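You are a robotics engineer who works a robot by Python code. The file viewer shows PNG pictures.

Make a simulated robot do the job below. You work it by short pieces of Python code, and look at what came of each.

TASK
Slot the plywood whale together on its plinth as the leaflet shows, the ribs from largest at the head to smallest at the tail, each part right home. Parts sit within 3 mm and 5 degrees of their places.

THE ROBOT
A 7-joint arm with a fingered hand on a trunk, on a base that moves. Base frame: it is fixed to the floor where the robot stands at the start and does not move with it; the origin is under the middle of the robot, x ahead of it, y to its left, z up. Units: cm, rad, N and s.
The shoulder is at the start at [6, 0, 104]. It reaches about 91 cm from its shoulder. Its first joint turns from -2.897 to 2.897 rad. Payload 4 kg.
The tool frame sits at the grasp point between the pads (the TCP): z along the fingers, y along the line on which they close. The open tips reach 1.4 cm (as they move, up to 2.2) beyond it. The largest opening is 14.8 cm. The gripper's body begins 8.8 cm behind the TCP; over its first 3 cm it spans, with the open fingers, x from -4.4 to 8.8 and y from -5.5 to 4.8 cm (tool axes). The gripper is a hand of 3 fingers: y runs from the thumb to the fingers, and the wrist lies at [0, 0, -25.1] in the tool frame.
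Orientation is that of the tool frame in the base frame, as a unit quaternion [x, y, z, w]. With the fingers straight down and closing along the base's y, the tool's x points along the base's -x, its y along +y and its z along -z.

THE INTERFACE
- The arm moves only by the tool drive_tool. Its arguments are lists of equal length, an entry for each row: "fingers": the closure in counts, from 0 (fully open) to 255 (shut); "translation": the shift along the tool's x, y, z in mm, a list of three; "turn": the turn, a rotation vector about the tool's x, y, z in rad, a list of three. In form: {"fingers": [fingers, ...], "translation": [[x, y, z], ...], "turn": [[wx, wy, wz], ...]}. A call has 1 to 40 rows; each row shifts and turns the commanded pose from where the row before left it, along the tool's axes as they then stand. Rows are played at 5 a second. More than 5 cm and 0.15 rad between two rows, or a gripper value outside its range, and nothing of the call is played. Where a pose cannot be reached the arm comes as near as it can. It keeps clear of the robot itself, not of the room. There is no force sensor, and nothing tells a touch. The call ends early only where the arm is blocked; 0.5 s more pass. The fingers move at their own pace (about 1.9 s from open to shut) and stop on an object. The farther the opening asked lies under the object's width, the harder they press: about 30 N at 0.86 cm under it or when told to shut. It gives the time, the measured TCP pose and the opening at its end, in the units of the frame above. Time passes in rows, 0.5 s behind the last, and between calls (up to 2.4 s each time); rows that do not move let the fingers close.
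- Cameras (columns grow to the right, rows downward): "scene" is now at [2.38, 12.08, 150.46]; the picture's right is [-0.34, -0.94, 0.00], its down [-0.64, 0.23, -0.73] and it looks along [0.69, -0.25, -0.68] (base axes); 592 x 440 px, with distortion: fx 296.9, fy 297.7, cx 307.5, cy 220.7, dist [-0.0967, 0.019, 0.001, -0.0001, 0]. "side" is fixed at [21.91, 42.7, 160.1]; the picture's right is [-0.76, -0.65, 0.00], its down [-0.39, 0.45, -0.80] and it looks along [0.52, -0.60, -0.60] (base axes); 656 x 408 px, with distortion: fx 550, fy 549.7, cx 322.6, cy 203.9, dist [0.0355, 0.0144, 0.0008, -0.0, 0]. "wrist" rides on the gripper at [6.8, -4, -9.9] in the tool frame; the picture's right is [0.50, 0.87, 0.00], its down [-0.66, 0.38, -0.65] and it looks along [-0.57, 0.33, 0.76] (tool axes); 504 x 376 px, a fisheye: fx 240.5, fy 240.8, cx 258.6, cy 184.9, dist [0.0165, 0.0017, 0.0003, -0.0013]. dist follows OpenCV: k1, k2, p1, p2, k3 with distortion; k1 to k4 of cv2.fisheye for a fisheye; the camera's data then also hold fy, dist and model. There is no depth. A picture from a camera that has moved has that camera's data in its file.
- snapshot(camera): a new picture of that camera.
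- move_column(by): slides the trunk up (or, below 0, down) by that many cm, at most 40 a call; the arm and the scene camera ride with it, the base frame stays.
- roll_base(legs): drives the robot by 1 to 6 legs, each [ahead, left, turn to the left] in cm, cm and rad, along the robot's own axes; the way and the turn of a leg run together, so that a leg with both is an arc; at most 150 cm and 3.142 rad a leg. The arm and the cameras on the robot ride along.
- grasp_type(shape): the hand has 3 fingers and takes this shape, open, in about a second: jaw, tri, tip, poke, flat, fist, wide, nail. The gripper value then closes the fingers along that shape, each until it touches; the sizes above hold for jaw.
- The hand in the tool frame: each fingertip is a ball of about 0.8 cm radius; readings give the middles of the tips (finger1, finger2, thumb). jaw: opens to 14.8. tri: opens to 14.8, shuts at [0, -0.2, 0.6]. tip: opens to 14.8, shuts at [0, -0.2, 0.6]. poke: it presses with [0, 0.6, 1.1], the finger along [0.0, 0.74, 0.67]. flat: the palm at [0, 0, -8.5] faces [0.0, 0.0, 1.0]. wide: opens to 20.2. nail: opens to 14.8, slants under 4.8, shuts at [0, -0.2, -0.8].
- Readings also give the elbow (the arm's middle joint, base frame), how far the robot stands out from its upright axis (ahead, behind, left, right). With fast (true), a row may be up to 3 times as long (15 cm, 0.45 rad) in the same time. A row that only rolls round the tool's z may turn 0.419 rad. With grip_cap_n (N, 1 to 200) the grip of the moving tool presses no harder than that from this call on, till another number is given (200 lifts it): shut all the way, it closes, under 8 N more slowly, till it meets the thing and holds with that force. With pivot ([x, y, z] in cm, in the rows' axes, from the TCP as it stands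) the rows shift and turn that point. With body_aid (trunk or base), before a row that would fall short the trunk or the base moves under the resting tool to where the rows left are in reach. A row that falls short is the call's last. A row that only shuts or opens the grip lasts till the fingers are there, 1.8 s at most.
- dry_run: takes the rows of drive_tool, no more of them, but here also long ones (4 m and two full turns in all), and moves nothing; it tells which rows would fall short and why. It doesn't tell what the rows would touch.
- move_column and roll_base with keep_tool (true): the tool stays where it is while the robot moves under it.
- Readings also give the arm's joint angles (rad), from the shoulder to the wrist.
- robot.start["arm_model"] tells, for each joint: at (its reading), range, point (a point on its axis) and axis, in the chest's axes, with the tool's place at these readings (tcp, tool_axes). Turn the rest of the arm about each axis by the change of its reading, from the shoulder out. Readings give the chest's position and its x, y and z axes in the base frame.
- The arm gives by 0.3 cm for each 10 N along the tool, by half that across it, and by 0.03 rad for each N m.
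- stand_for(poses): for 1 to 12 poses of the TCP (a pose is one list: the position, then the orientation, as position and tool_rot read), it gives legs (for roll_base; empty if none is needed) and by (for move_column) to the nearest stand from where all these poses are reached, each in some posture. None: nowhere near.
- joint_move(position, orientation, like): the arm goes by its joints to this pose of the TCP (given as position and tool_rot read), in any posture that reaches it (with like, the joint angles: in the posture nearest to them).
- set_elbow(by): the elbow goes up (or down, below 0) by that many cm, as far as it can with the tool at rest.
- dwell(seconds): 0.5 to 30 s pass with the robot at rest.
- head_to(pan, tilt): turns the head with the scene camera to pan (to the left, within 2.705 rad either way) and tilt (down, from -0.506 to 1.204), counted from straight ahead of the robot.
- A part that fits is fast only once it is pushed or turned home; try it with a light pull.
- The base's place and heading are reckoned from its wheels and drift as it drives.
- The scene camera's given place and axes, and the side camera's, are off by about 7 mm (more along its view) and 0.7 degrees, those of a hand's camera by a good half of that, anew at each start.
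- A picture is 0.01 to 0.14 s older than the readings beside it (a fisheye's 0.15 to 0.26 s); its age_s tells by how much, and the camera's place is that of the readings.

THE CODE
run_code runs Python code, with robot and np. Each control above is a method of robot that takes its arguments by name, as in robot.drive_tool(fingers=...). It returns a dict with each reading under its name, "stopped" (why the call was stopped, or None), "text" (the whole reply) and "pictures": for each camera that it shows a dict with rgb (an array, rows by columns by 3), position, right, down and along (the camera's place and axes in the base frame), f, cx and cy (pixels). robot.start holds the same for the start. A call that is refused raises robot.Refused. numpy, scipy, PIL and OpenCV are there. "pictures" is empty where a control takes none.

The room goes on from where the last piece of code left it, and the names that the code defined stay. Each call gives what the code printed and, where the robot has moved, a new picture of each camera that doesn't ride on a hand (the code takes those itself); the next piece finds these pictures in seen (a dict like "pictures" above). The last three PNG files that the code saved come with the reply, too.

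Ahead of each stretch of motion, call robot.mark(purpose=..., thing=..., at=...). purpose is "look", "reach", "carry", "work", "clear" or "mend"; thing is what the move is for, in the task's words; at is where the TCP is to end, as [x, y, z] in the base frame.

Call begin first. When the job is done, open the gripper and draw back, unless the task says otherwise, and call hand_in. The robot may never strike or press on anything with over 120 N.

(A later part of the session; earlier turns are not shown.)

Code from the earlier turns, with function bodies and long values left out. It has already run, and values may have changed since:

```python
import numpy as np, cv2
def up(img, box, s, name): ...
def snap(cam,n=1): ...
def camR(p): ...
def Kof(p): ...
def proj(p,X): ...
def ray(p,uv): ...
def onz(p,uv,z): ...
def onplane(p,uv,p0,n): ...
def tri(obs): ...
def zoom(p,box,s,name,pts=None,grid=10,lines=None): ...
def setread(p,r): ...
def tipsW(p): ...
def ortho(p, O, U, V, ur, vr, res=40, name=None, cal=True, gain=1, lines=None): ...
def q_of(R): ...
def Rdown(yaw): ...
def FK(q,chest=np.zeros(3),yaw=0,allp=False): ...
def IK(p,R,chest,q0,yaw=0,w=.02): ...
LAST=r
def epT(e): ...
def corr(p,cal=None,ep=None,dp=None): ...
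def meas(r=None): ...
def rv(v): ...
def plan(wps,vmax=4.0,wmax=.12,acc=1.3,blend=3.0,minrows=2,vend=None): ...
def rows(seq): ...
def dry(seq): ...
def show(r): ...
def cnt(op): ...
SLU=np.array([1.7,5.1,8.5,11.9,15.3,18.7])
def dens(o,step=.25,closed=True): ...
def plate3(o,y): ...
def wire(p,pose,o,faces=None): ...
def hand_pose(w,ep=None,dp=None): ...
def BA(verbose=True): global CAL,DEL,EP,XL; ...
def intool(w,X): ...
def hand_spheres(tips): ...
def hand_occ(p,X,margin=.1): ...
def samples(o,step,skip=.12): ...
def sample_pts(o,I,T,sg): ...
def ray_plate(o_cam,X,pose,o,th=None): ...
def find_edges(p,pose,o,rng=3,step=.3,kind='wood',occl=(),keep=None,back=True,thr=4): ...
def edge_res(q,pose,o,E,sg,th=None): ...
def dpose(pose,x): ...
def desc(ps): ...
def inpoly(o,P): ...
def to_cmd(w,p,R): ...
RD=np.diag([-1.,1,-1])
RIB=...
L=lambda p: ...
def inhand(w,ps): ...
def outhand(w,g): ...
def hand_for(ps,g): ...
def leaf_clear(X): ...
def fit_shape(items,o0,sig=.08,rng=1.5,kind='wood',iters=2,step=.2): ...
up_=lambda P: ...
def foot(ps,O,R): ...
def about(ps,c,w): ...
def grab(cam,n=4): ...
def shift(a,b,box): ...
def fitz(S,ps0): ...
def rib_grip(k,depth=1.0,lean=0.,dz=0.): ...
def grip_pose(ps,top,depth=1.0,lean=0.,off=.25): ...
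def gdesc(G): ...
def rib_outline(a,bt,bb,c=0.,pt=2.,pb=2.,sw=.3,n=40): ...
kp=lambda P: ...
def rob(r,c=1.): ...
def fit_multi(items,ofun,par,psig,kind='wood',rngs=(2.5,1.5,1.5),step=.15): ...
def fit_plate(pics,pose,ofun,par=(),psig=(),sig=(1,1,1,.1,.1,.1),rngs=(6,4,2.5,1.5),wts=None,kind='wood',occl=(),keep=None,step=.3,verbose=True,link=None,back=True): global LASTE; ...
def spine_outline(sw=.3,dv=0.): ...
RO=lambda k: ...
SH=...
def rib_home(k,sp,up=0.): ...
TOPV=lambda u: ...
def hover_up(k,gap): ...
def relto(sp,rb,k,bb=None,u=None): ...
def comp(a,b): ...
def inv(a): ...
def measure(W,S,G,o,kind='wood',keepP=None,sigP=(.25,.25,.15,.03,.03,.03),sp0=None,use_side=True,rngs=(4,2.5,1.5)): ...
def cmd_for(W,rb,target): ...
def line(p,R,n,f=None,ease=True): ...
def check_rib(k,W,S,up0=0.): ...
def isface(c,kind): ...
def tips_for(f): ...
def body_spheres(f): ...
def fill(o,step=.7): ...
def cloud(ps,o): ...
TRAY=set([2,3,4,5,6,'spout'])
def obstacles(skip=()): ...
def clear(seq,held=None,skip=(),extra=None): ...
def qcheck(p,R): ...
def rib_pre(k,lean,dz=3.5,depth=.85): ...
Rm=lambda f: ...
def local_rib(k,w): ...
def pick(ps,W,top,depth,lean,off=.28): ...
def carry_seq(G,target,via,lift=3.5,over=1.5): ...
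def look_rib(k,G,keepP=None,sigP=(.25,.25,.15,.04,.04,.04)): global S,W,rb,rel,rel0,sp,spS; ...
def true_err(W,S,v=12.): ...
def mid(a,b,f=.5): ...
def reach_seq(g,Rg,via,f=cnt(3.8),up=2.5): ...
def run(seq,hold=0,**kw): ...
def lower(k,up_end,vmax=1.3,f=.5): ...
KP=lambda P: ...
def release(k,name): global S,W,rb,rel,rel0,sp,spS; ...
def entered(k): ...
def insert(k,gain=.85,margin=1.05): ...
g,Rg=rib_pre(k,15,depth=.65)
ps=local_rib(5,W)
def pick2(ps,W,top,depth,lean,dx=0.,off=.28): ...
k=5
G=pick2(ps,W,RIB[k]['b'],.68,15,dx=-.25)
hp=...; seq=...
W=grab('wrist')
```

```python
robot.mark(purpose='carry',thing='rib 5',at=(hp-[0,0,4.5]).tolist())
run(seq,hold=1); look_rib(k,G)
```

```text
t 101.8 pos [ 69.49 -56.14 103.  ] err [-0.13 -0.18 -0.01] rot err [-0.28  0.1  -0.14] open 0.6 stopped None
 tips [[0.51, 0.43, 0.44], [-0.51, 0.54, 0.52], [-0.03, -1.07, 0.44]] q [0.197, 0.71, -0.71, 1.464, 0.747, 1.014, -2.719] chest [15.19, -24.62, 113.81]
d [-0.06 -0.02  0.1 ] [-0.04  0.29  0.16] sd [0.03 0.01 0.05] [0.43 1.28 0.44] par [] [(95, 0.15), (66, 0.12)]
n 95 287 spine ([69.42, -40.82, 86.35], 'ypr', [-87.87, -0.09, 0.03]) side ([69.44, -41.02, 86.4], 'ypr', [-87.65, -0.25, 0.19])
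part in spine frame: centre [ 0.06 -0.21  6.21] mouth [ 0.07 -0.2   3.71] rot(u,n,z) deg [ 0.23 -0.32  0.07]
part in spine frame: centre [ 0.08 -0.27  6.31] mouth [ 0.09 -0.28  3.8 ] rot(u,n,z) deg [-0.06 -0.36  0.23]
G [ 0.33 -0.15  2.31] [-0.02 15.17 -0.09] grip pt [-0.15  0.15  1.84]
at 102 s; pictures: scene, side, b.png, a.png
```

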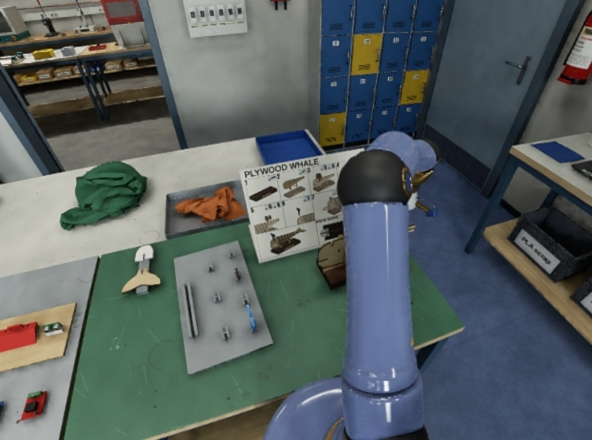

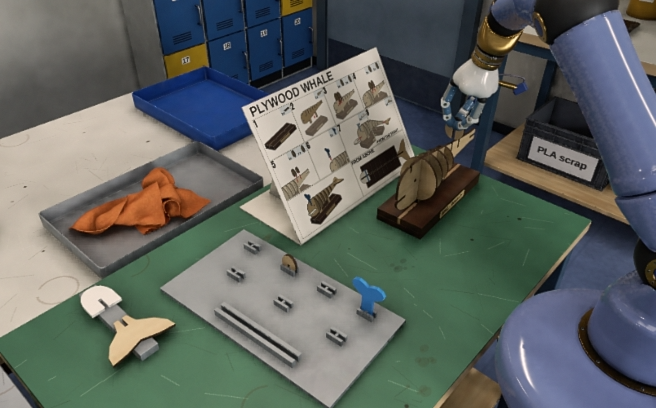

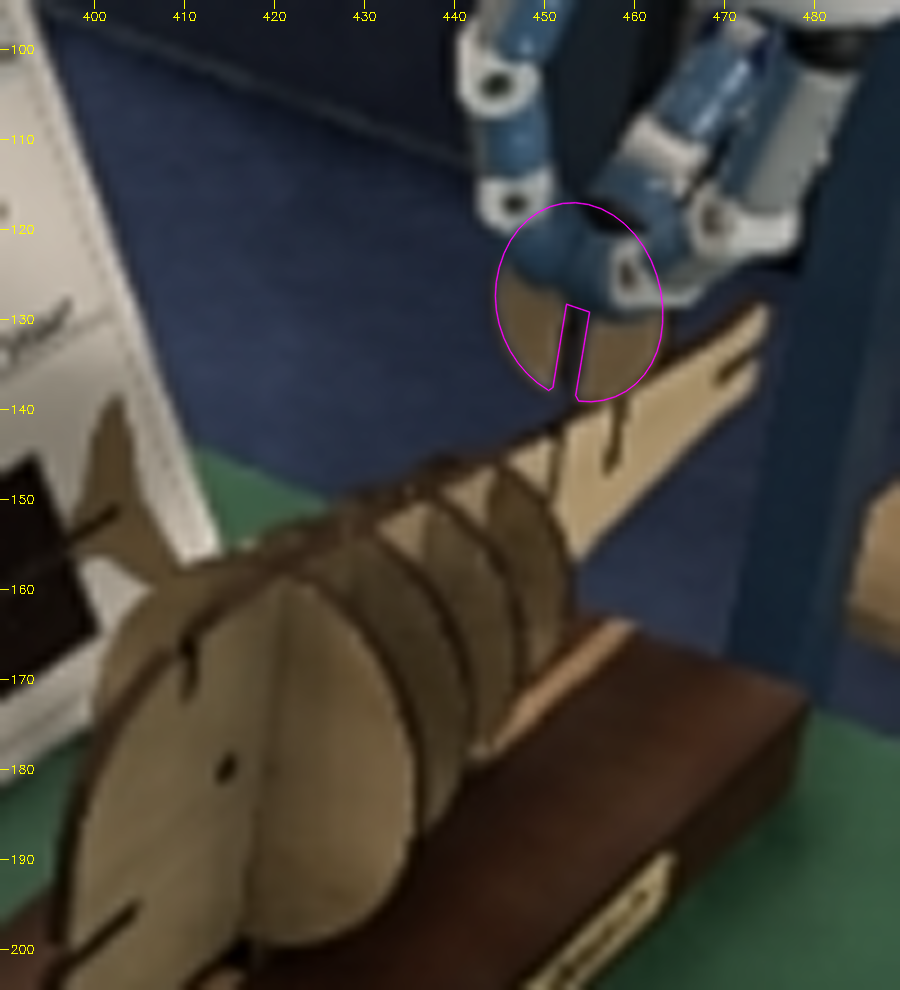

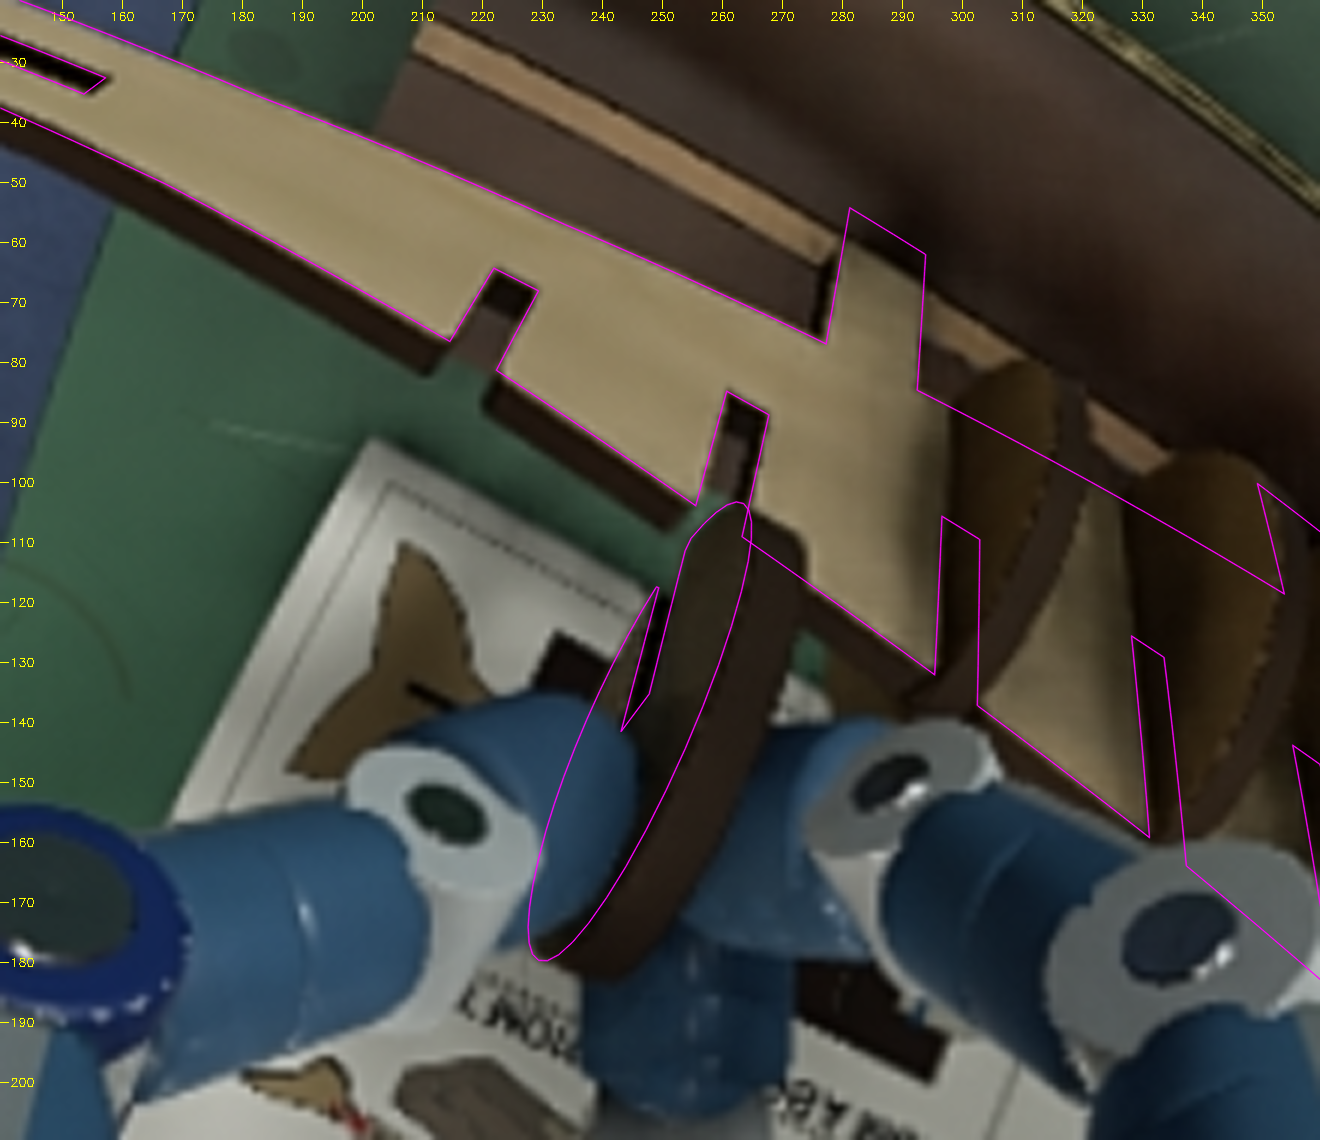

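```python
G=lower(k,TOPV(SLU[k-1])-8+.5); look_rib(k,G,keepP=KP,sigP=(.1,.1,.1,.01,.01,.02))
```

```text
[ 0.24  0.06 -0.5 ]
t 103.2 pos [ 69.83 -55.96  99.88] err [-0.04 -0.06 -0.12] rot err [-0.16 -0.21  0.07] open 0.6 stopped None
 tips [[0.51, 0.43, 0.44], [-0.51, 0.54, 0.52], [-0.03, -1.07, 0.44]] q [0.222, 0.75, -0.667, 1.484, 0.78, 0.958, -2.747] chest [15.19, -24.62, 113.81]
d [-0.04 -0.02  0.07] [ 0.2   0.15 -0.01] sd [0.05 0.03 0.07] [0.47 1.67 1.11] par [] [(59, 0.13), (33, 0.04)]
n 62 249 spine ([69.43, -40.77, 86.38], 'ypr', [-87.78, -0.04, 0.12]) side ([69.43, -41.03, 86.4], 'ypr', [-87.64, -0.28, 0.24])
part in spine frame: centre [-0.01  0.11  3.19] mouth [-0.02  0.12  0.69] rot(u,n,z) deg [ 0.2   0.12 -0.19]
part in spine frame: centre [0.01 0.07 3.26] mouth [-0.01  0.07  0.76] rot(u,n,z) deg [ 0.05  0.32 -0.21]
G [ 0.34 -0.16  2.27] [-0.27 15.19  0.35] grip pt [-0.13  0.17  1.8 ]
at 103 s; pictures: scene, side, b.png, a.png
```

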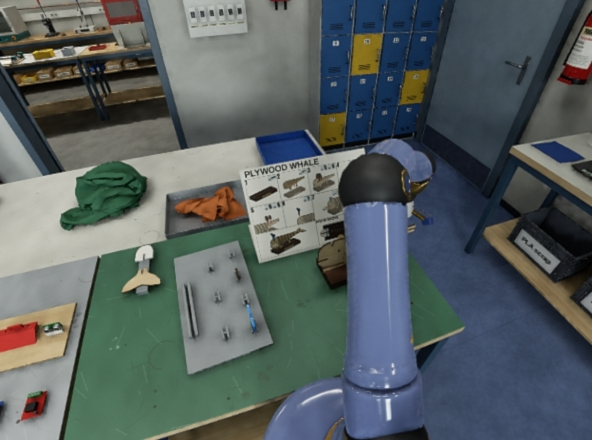

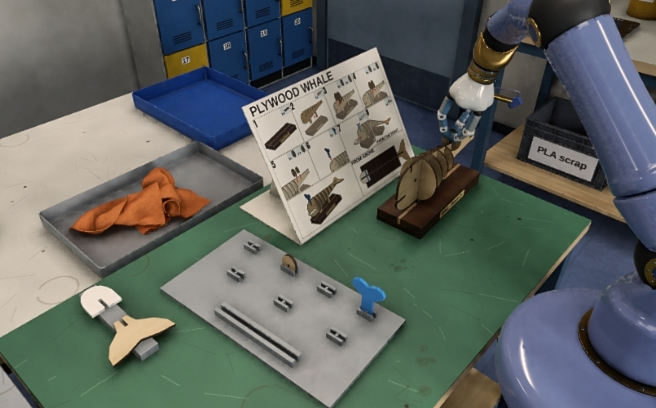

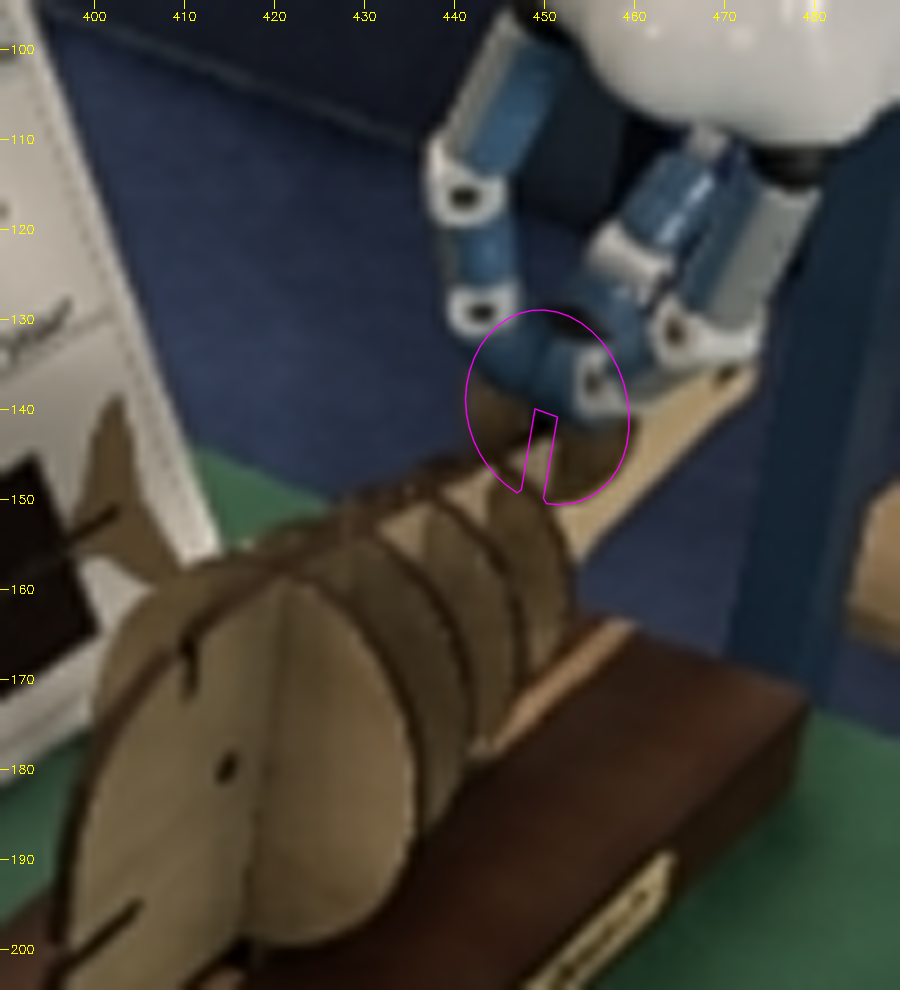

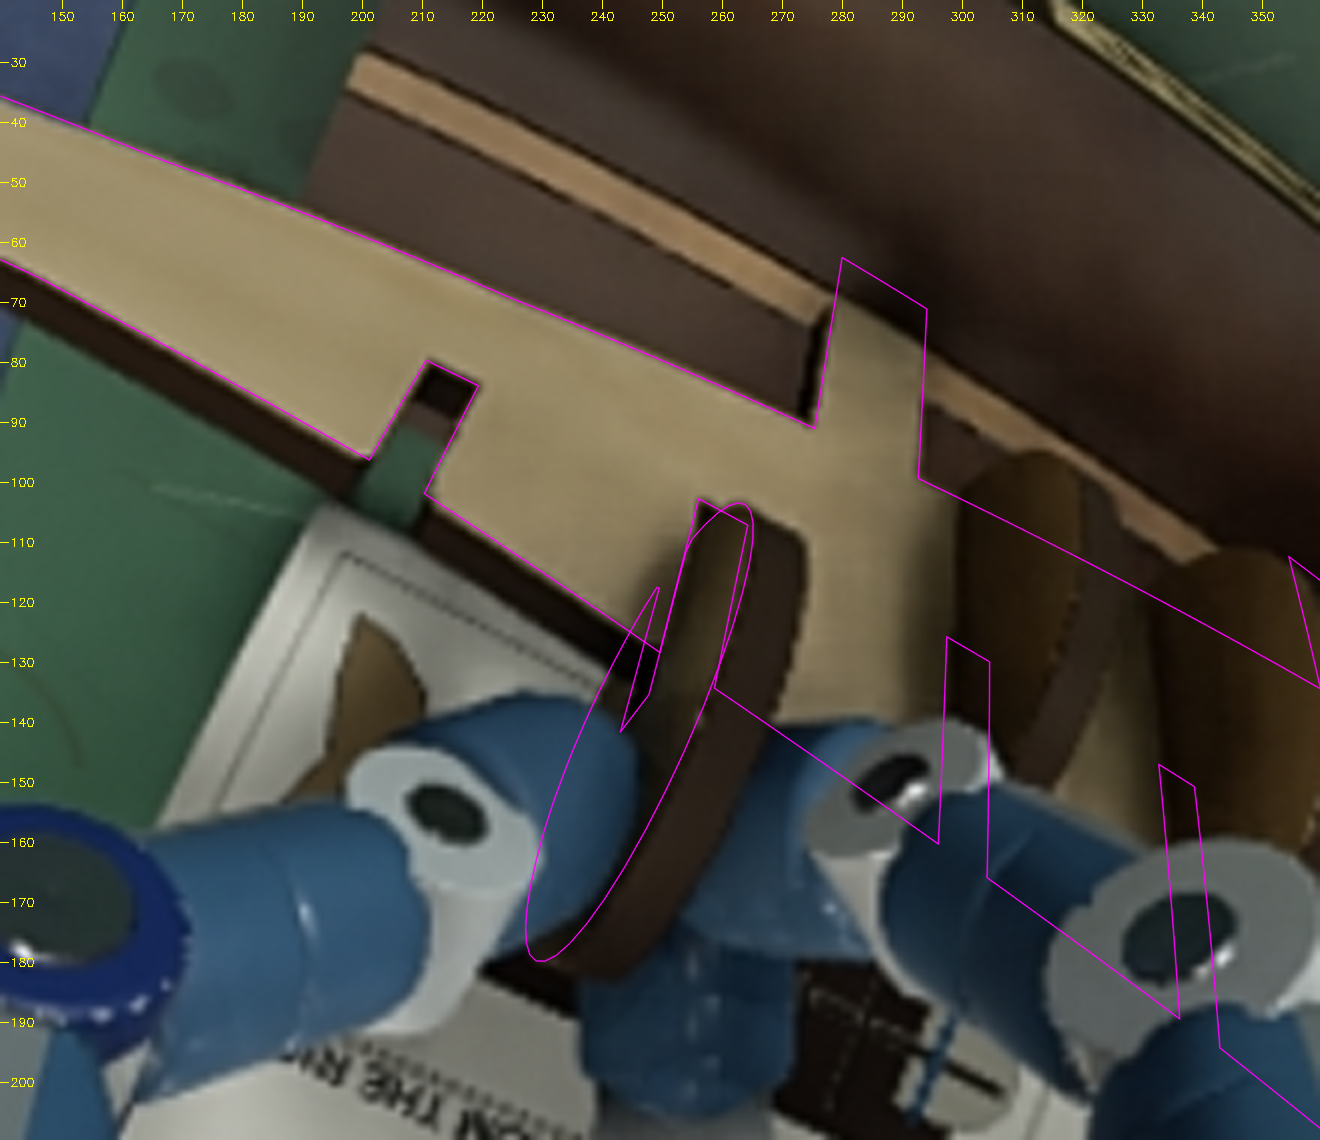

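```python
G=insert(k,gain=.75,margin=1.0); look_rib(k,G,keepP=KP,sigP=(.1,.1,.2,.02,.02,.02))
print('entered',entered(k))
if entered(k): release(k,'rib 5')
```

```text
shift [-0.07 -0.   -0.  ] up 3.224082812203342 to 2.0951334185453856 engaged 0.6548665814546144 0.40619860287999376
t 104.8 pos [ 69.76 -55.98  98.99] err [-0.03 -0.07  0.12] rot err [-0.16 -0.21  0.07] open 0.59 stopped None
 tips [[0.51, 0.43, 0.44], [-0.51, 0.54, 0.52], [-0.03, -1.07, 0.44]] q [0.229, 0.759, -0.653, 1.499, 0.791, 0.934, -2.763] chest [15.19, -24.62, 113.81]
d [-0.07 -0.    0.1 ] [0.25 0.04 0.76] sd [0.09 0.06 0.13] [0.52 1.67 1.17] par [] [(54, 0.12), (15, 0.35)]
n 65 233 spine ([69.46, -40.73, 86.47], 'ypr', [-87.74, 0.03, -0.05]) side ([69.43, -41.02, 86.39], 'ypr', [-87.67, -0.24, 0.23])
part in spine frame: centre [ 0.04 -0.07  2.23] mouth [ 0.04 -0.06 -0.27] rot(u,n,z) deg [ 0.29 -0.03 -1.44]
part in spine frame: centre [ 0.04 -0.14  2.34] mouth [ 0.03 -0.13 -0.17] rot(u,n,z) deg [ 0.25  0.21 -0.68]
G [ 0.38 -0.21  2.13] [-0.16 15.13  0.7 ] grip pt [-0.06  0.22  1.67]
entered False
at 105 s; pictures: scene, side, b.png, a.png
```

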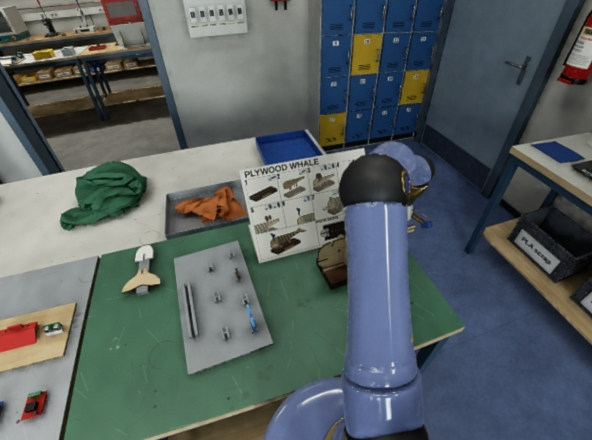

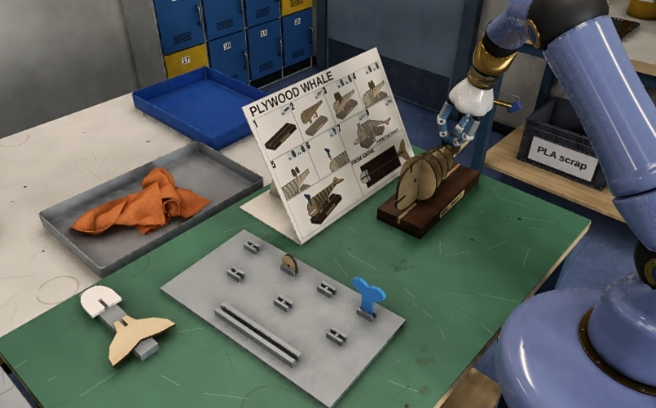

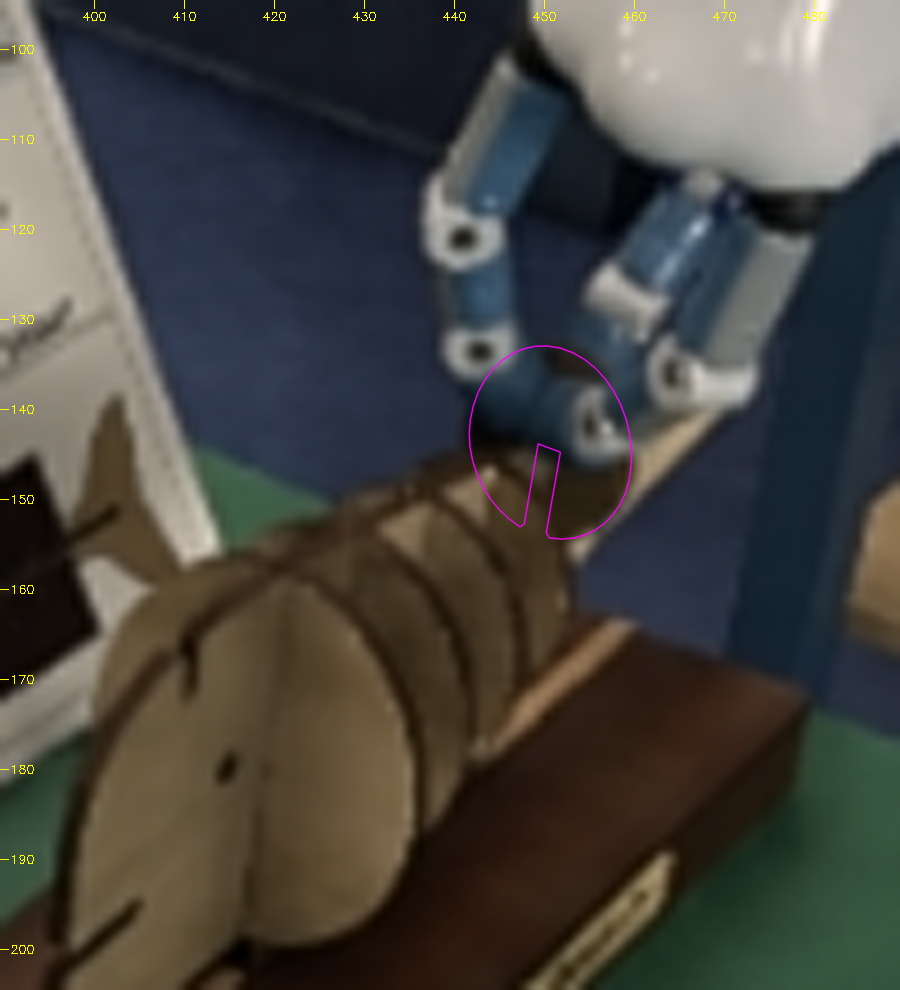

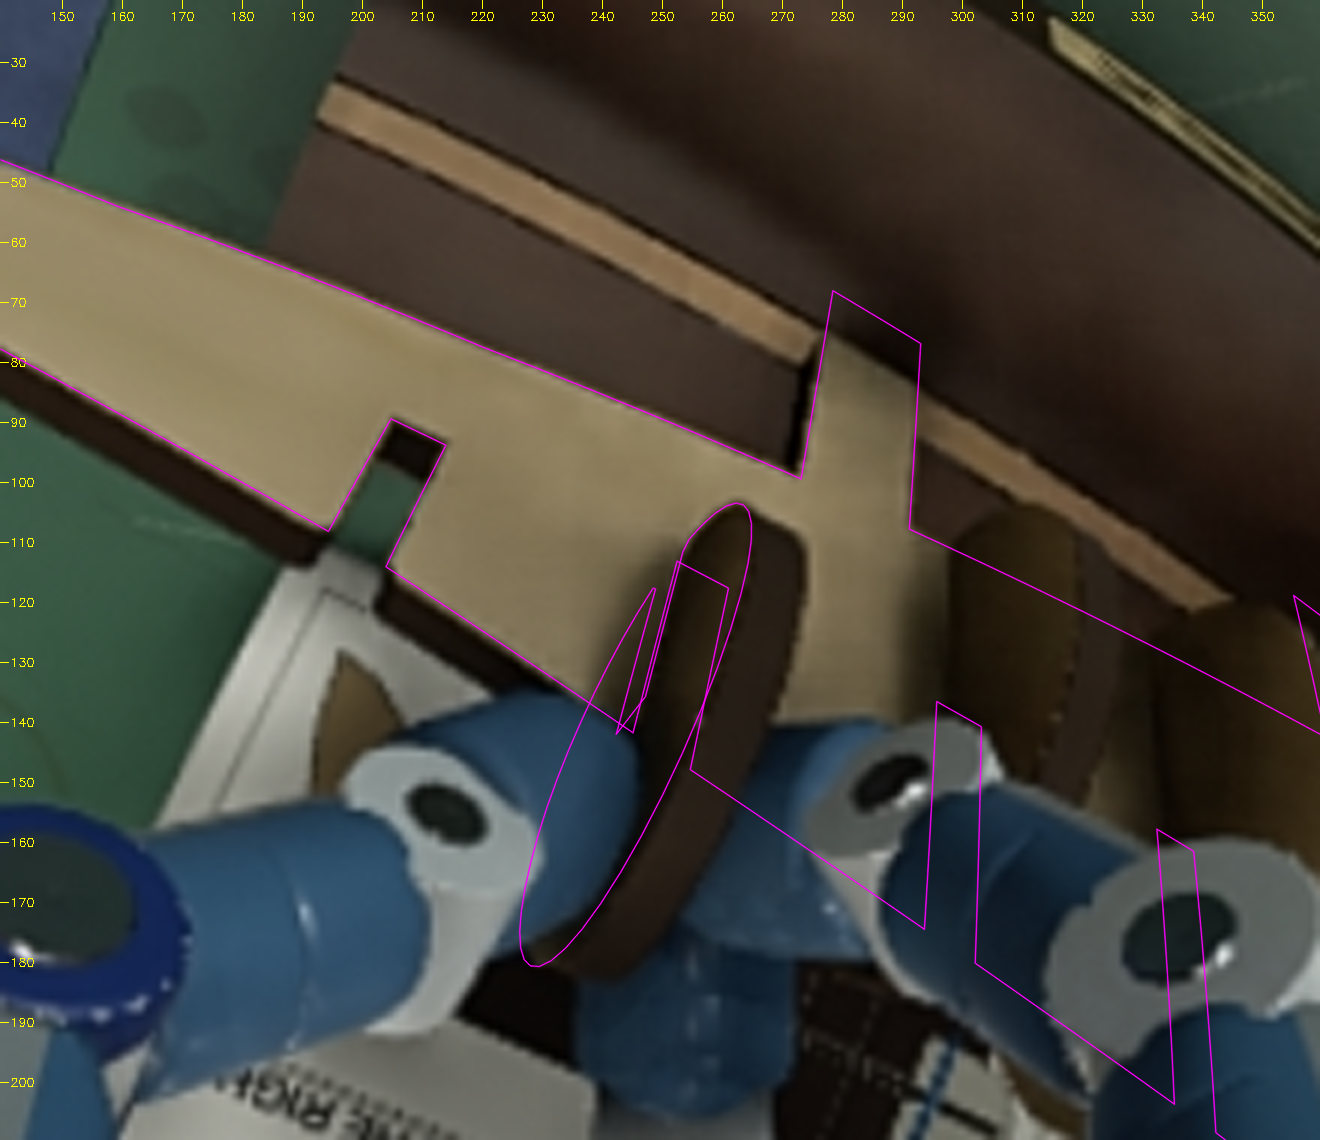

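```python
release(k,'rib 5')
```

```text
t 106.1 pos [ 69.66 -55.93  99.44] err [-0.13 -0.02 -0.03] rot err [-0.16 -0.21  0.07] open 4.09 stopped None
 tips [[2.06, 1.31, 0.53], [-2.15, 1.25, 0.49], [-0.03, -2.94, 0.52]] q [0.211, 0.761, -0.682, 1.494, 0.803, 0.953, -2.766] chest [15.19, -24.63, 113.82]
d [-0.03 -0.01  0.04] [ 0.12 -0.51  0.12] sd [0.04 0.02 0.05] [0.29 1.35 0.34] par [] [(101, 0.15), (31, 0.1)]
n 117 206 spine ([69.37, -40.75, 86.48], 'ypr', [-87.76, -0.0, 0.02]) side ([69.44, -41.02, 86.4], 'ypr', [-87.58, -0.31, 0.23])
part in spine frame: centre [-0.01  0.02 -0.09] mouth [-0.    0.02 -2.59] rot(u,n,z) deg [ 0.01 -0.28 -0.26]
at 106 s; pictures: scene, side, c.png
```

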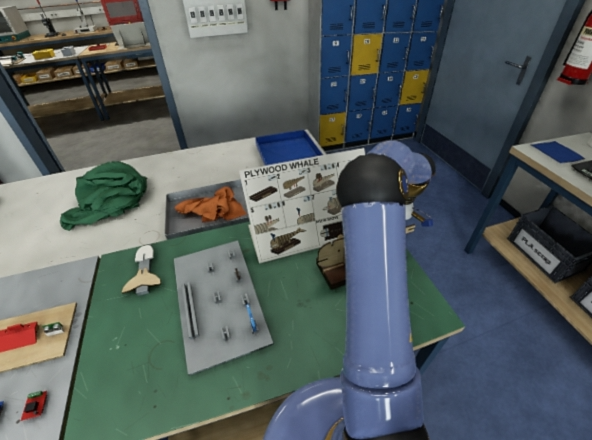

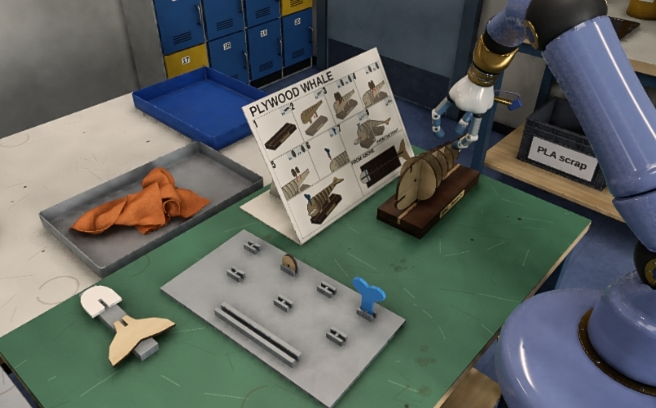

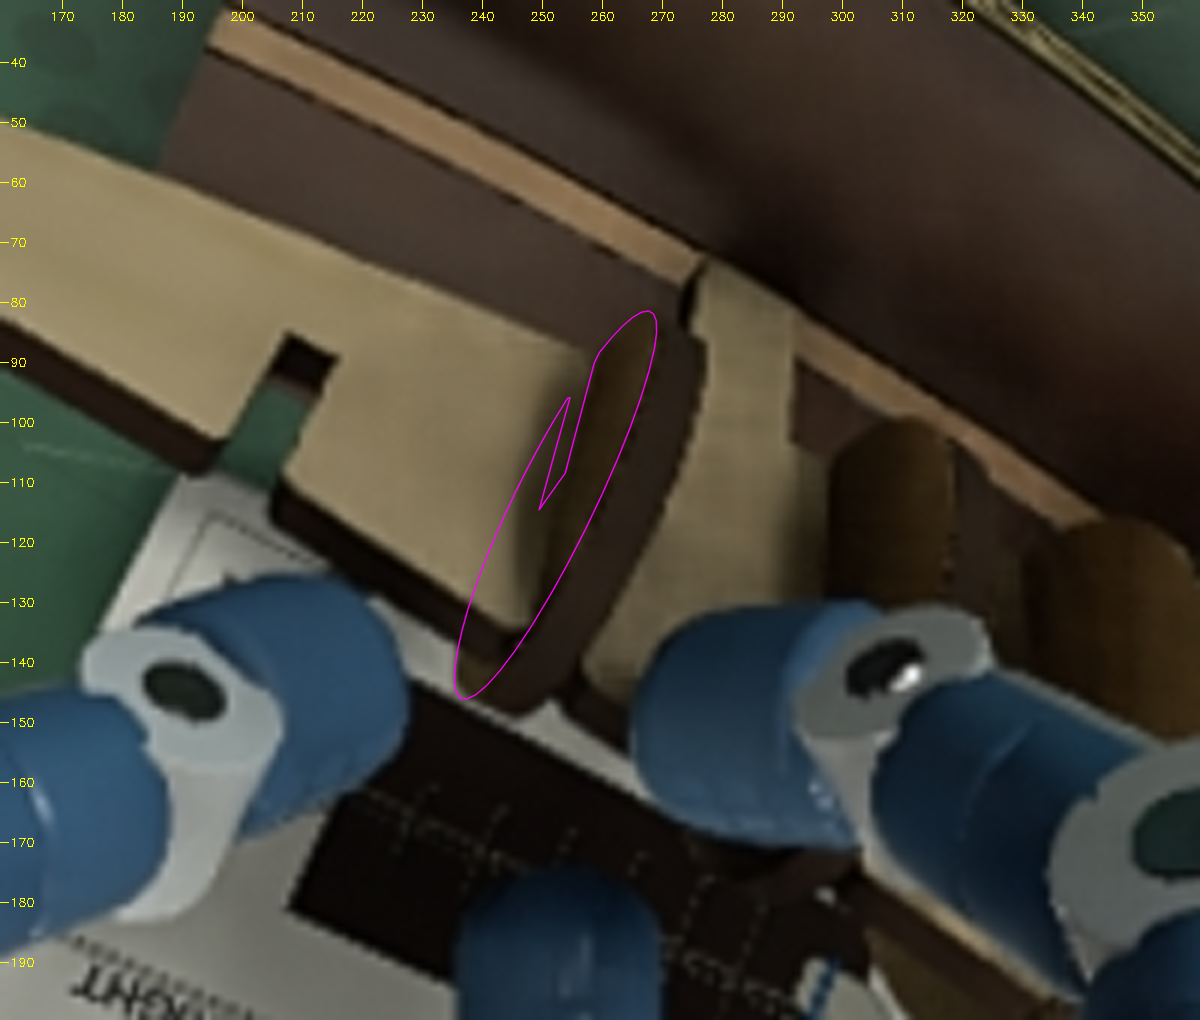

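```python
k=6
g,Rg=rib_pre(k,4,depth=.45); print(g, qcheck(g-[0,0,3.5],Rg))
seq=reach_seq(g,Rg,[(70.3,-38,105,.4),(73,-23,101.5,.8)],up=4.2); dry(seq); clear(seq)
hR=rib_home(6,SH)[1]@rv([0,-np.radians(4),0])@RD
print(qcheck(np.array([70.2,-59.5,101.5]),hR),qcheck(np.array([70.2,-55,104.5]),hR))
```

```text
[ 77.16 -10.85  93.1 ] (array([-0.66,  1.02, -0.72,  1.36,  0.74,  0.96, -1.82]), np.float64(0.0))
16 rows: every row is in reach
fingertips at the last pose, as now bent (base frame): [[74.9, -9.7, 92.5], [79.1, -9.5, 92.8], [77.2, -13.8, 92.6]]
clearance (cm,row): {'spine': (1.3, 0), 'placed1': (2.6, 4), 'placed2': (3.1, 3), 'placed3': (3.5, 2), 'placed4': (1.0, 0), 'placed5': (1.6, 0), 'tray6': (2.4, 15)} lowest z 91.5
(array([ 0.28,  0.93, -0.75,  1.11,  0.67,  1.27, -2.58]), np.float64(0.0)) (array([ 0.15,  0.82, -0.78,  1.22,  0.63,  1.26, -2.53]), np.float64(0.0))
at 106 s; pictures: scene, side
```

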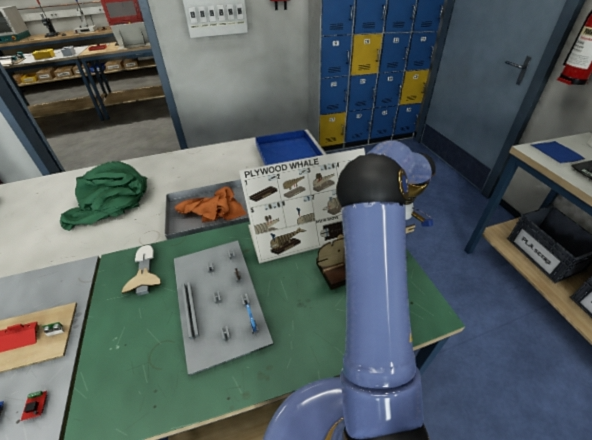

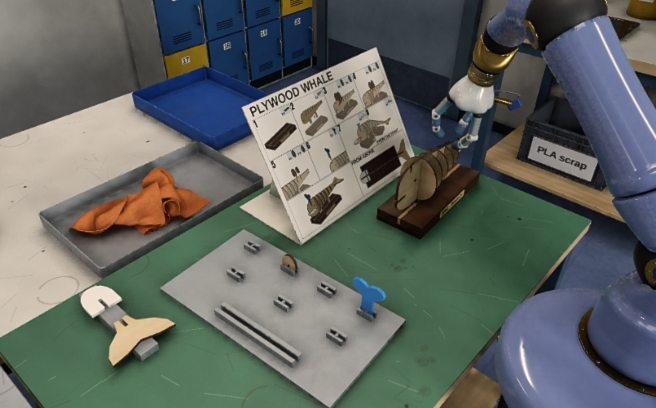

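```python
robot.mark(purpose='reach',thing='rib 6',at=(g-[0,0,3.5]).tolist())
run(seq,hold=1); W=grab('wrist'); ps=local_rib(6,W); print(ps[0]); W_r6=W; S_r6=grab('side'); C_r6=grab('scene')
zoom(W,(140,20,400,260),5,'a.png',lines=wire(W,ps,RO(6)))
```

```text
t 109.8 pos [ 76.91 -10.91  93.22] err [-0.25 -0.06  0.12] rot err [-0.1   0.1  -0.05] open 3.8 stopped None
 tips [[2.24, 1.31, 0.58], [-2.33, 1.39, 0.56], [0.0, -2.72, 0.66]] q [-0.646, 0.944, -0.691, 1.361, 0.648, 0.995, -1.773] chest [15.19, -24.61, 113.81]
d [-0.13  0.04  0.05] [ 0.15  0.02 -0.48] sd [0.06 0.02 0.09] [0.37 0.34 0.37] par [] [(95, 0.14)]
[ 77.04 -10.93  87.52]
at 110 s; pictures: scene, side, a.png
```

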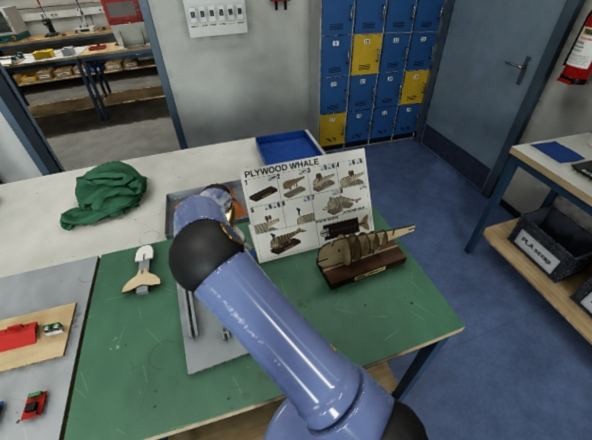

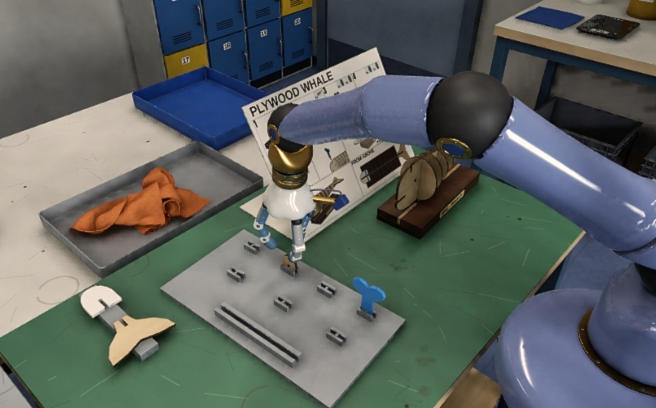

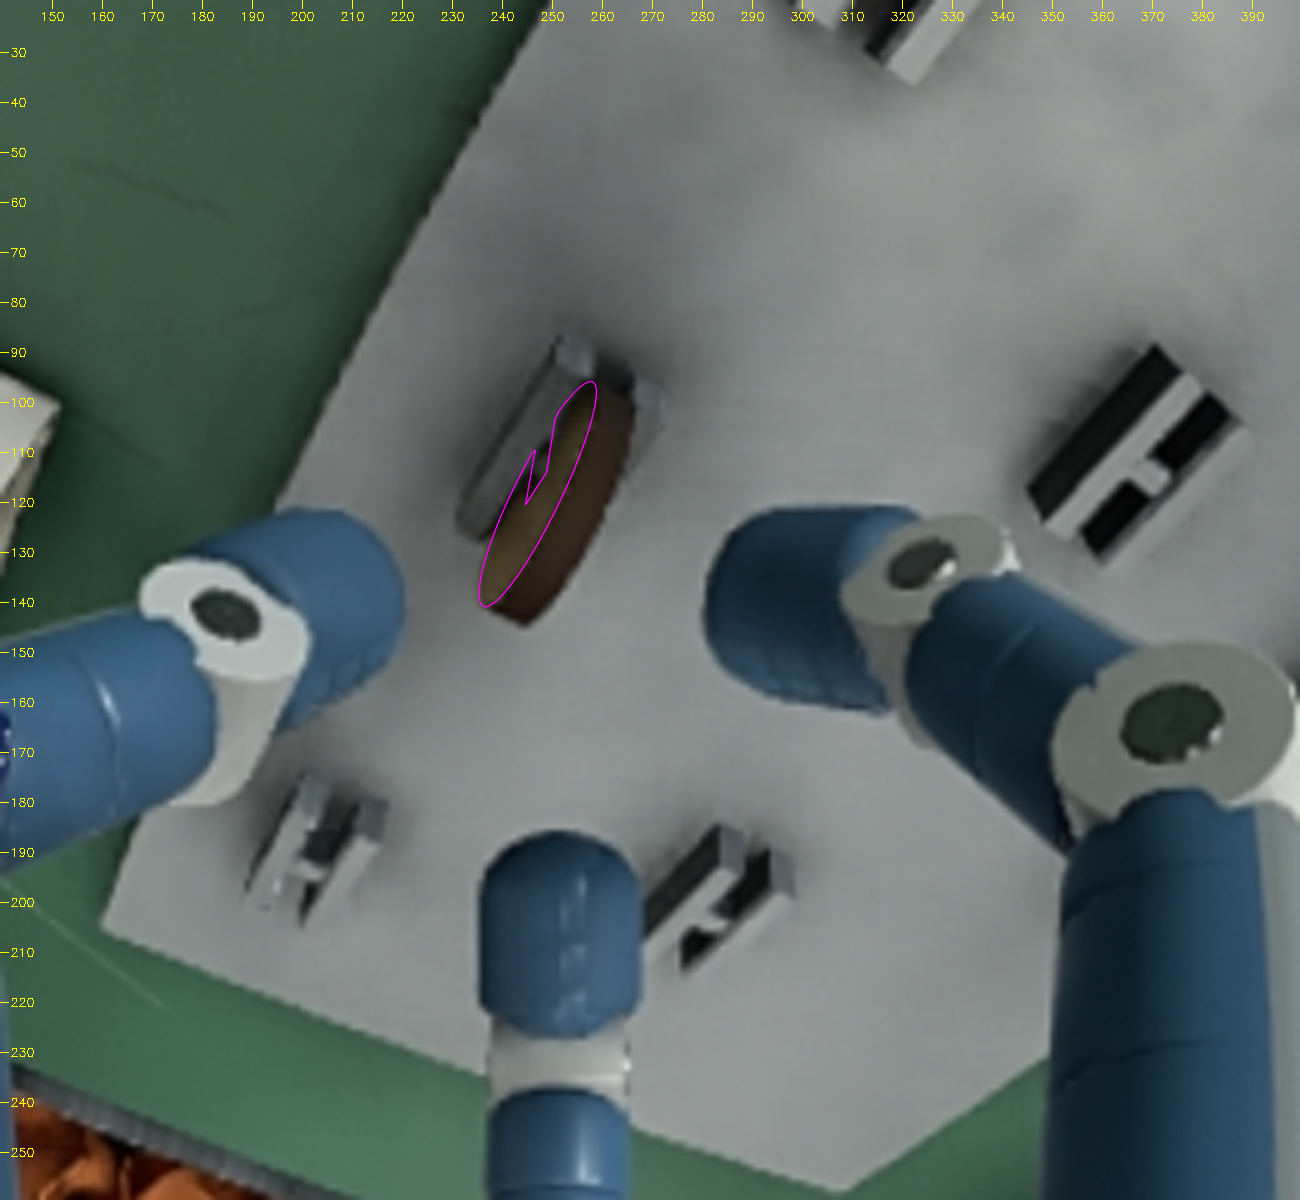

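```python
G=pick2(ps,W,RIB[k]['b'],.42,4,dx=-.05,off=.36); TRAY.discard(k); G[0]=G[0]+[0,0,-.08]
seq,hp=carry_seq(G,rib_home(k,SH,hover_up(k,.9)),[(73.5,-22,101.5,.4),(70.2,-38,106.3,.9),(70,-51,105,1)],lift=4.5,over=1.8); dry(seq); clear(seq,(G,RO(k))); print(hp)
W=grab('wrist'); zoom(W,(140,20,400,260),5,'a.png',lines=wire(W,ps,RO(6)))
```

```text
t 112.6 pos [ 77.29 -10.85  89.6 ] err [-0.01 -0.24 -0.09] rot err [ 0.02 -0.22  0.06] open 0.7 stopped None
 tips [[0.33, 0.49, 0.19], [-0.32, 0.53, 0.44], [-0.04, -1.04, 0.53]] q [-0.625, 0.998, -0.653, 1.356, 0.668, 0.93, -1.775] chest [15.2, -24.62, 113.81]
19 rows: every row is in reach
fingertips at the last pose, as now bent (base frame): [[69.7, -58.8, 101.1], [70.3, -58.8, 101.0], [70.1, -60.4, 100.8]]
clearance (cm,row): {'spine': (0.4, 18), 'placed1': (1.4, 11), 'placed2': (1.9, 12), 'placed3': (2.0, 13), 'placed4': (2.1, 14), 'placed5': (1.8, 16)} lowest z 85.7
[ 70.05 -59.27 101.34]
at 113 s; pictures: scene, side, a.png
```

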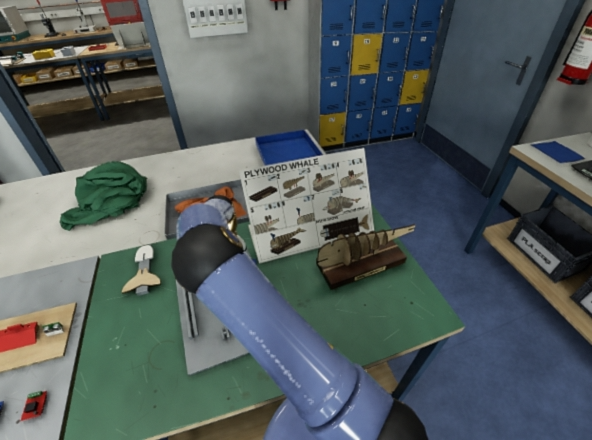

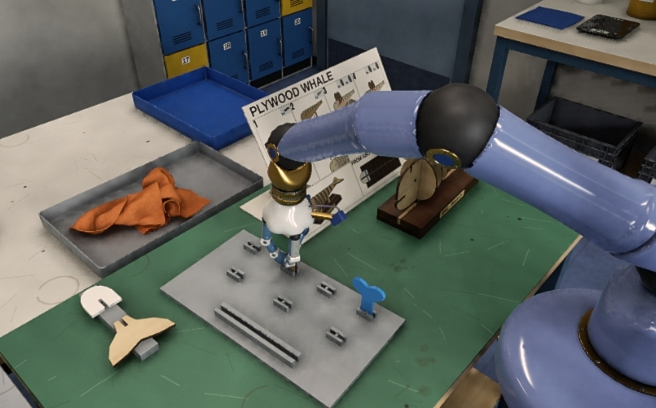

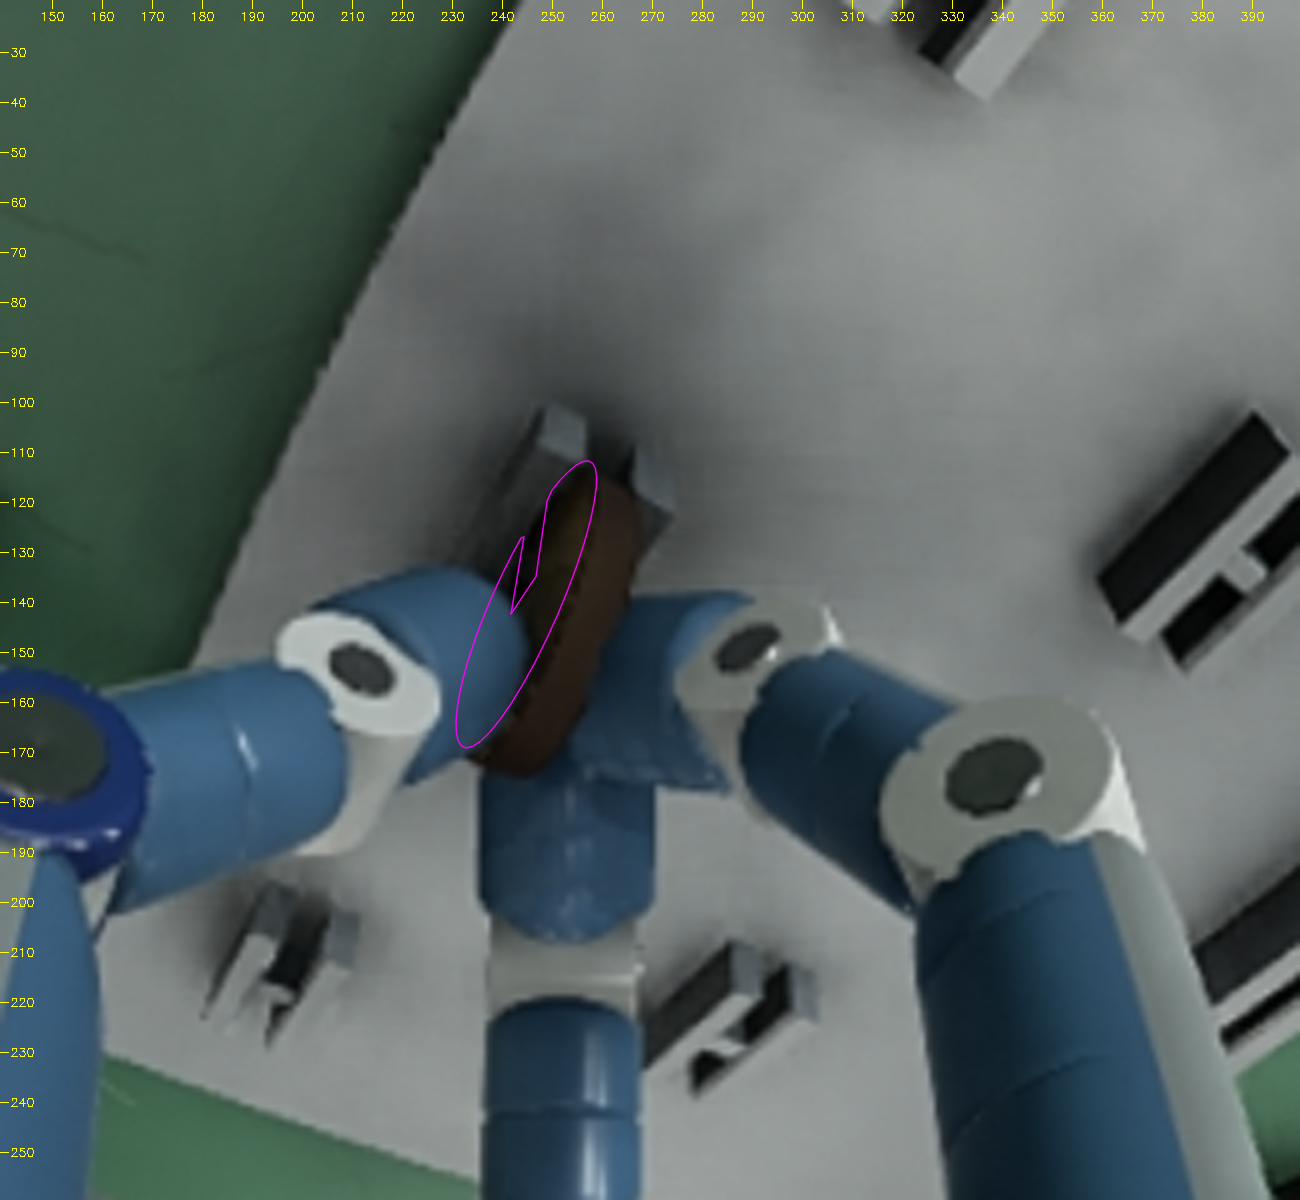

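```python
S=grab('side')
rb,_=fit_plate([W],outhand(W,G),lambda a:RO(6),sig=(.25,.25,.2,.06,.06,.06),step=.1,rngs=(6,4,2.5,1.5),keep=lambda P:P[:,1]>-1)
G2=inhand(W,rb); print(*gdesc(G2)); print(*gdesc(G)); print(desc(rb),desc(ps)); print((W['tips']-G2[0])@G2[1])
W2=dict(W); W2['rgb']=np.clip((W['rgbf']/255.)**.6*255,0,255).astype(np.uint8)
zoom(W2,(200,90,310,200),10,'a.png',lines=wire(W,rb,RO(6),faces=(1,-1)))
zoom(S,(260,220,330,290),12,'b.png',lines=wire(S,rb,RO(6)))
```

```text
d [-0.28  0.13 -0.01] [-0.71  0.69  3.4 ] sd [0.09 0.05 0.17] [1.57 3.31 1.19] par [] [(36, 0.27)]
G [ 0.35 -0.15  2.04] [ 0.59  4.69 -3.43] grip pt [0.23 0.11 1.57]
G [ 0.07 -0.28  2.05] [ 0.  4. -0.] grip pt [-0.04  0.28  1.55]
([77.06, -10.83, 87.6], 'ypr', [5.83, 0.45, -0.53]) ([77.04, -10.93, 87.52], 'ypr', [2.32, 0.02, 0.15])
[[-0.1   0.62  1.86]
 [ 0.57  0.62  1.66]
 [ 0.21 -0.93  1.53]]
at 113 s; pictures: a.png, b.png
```

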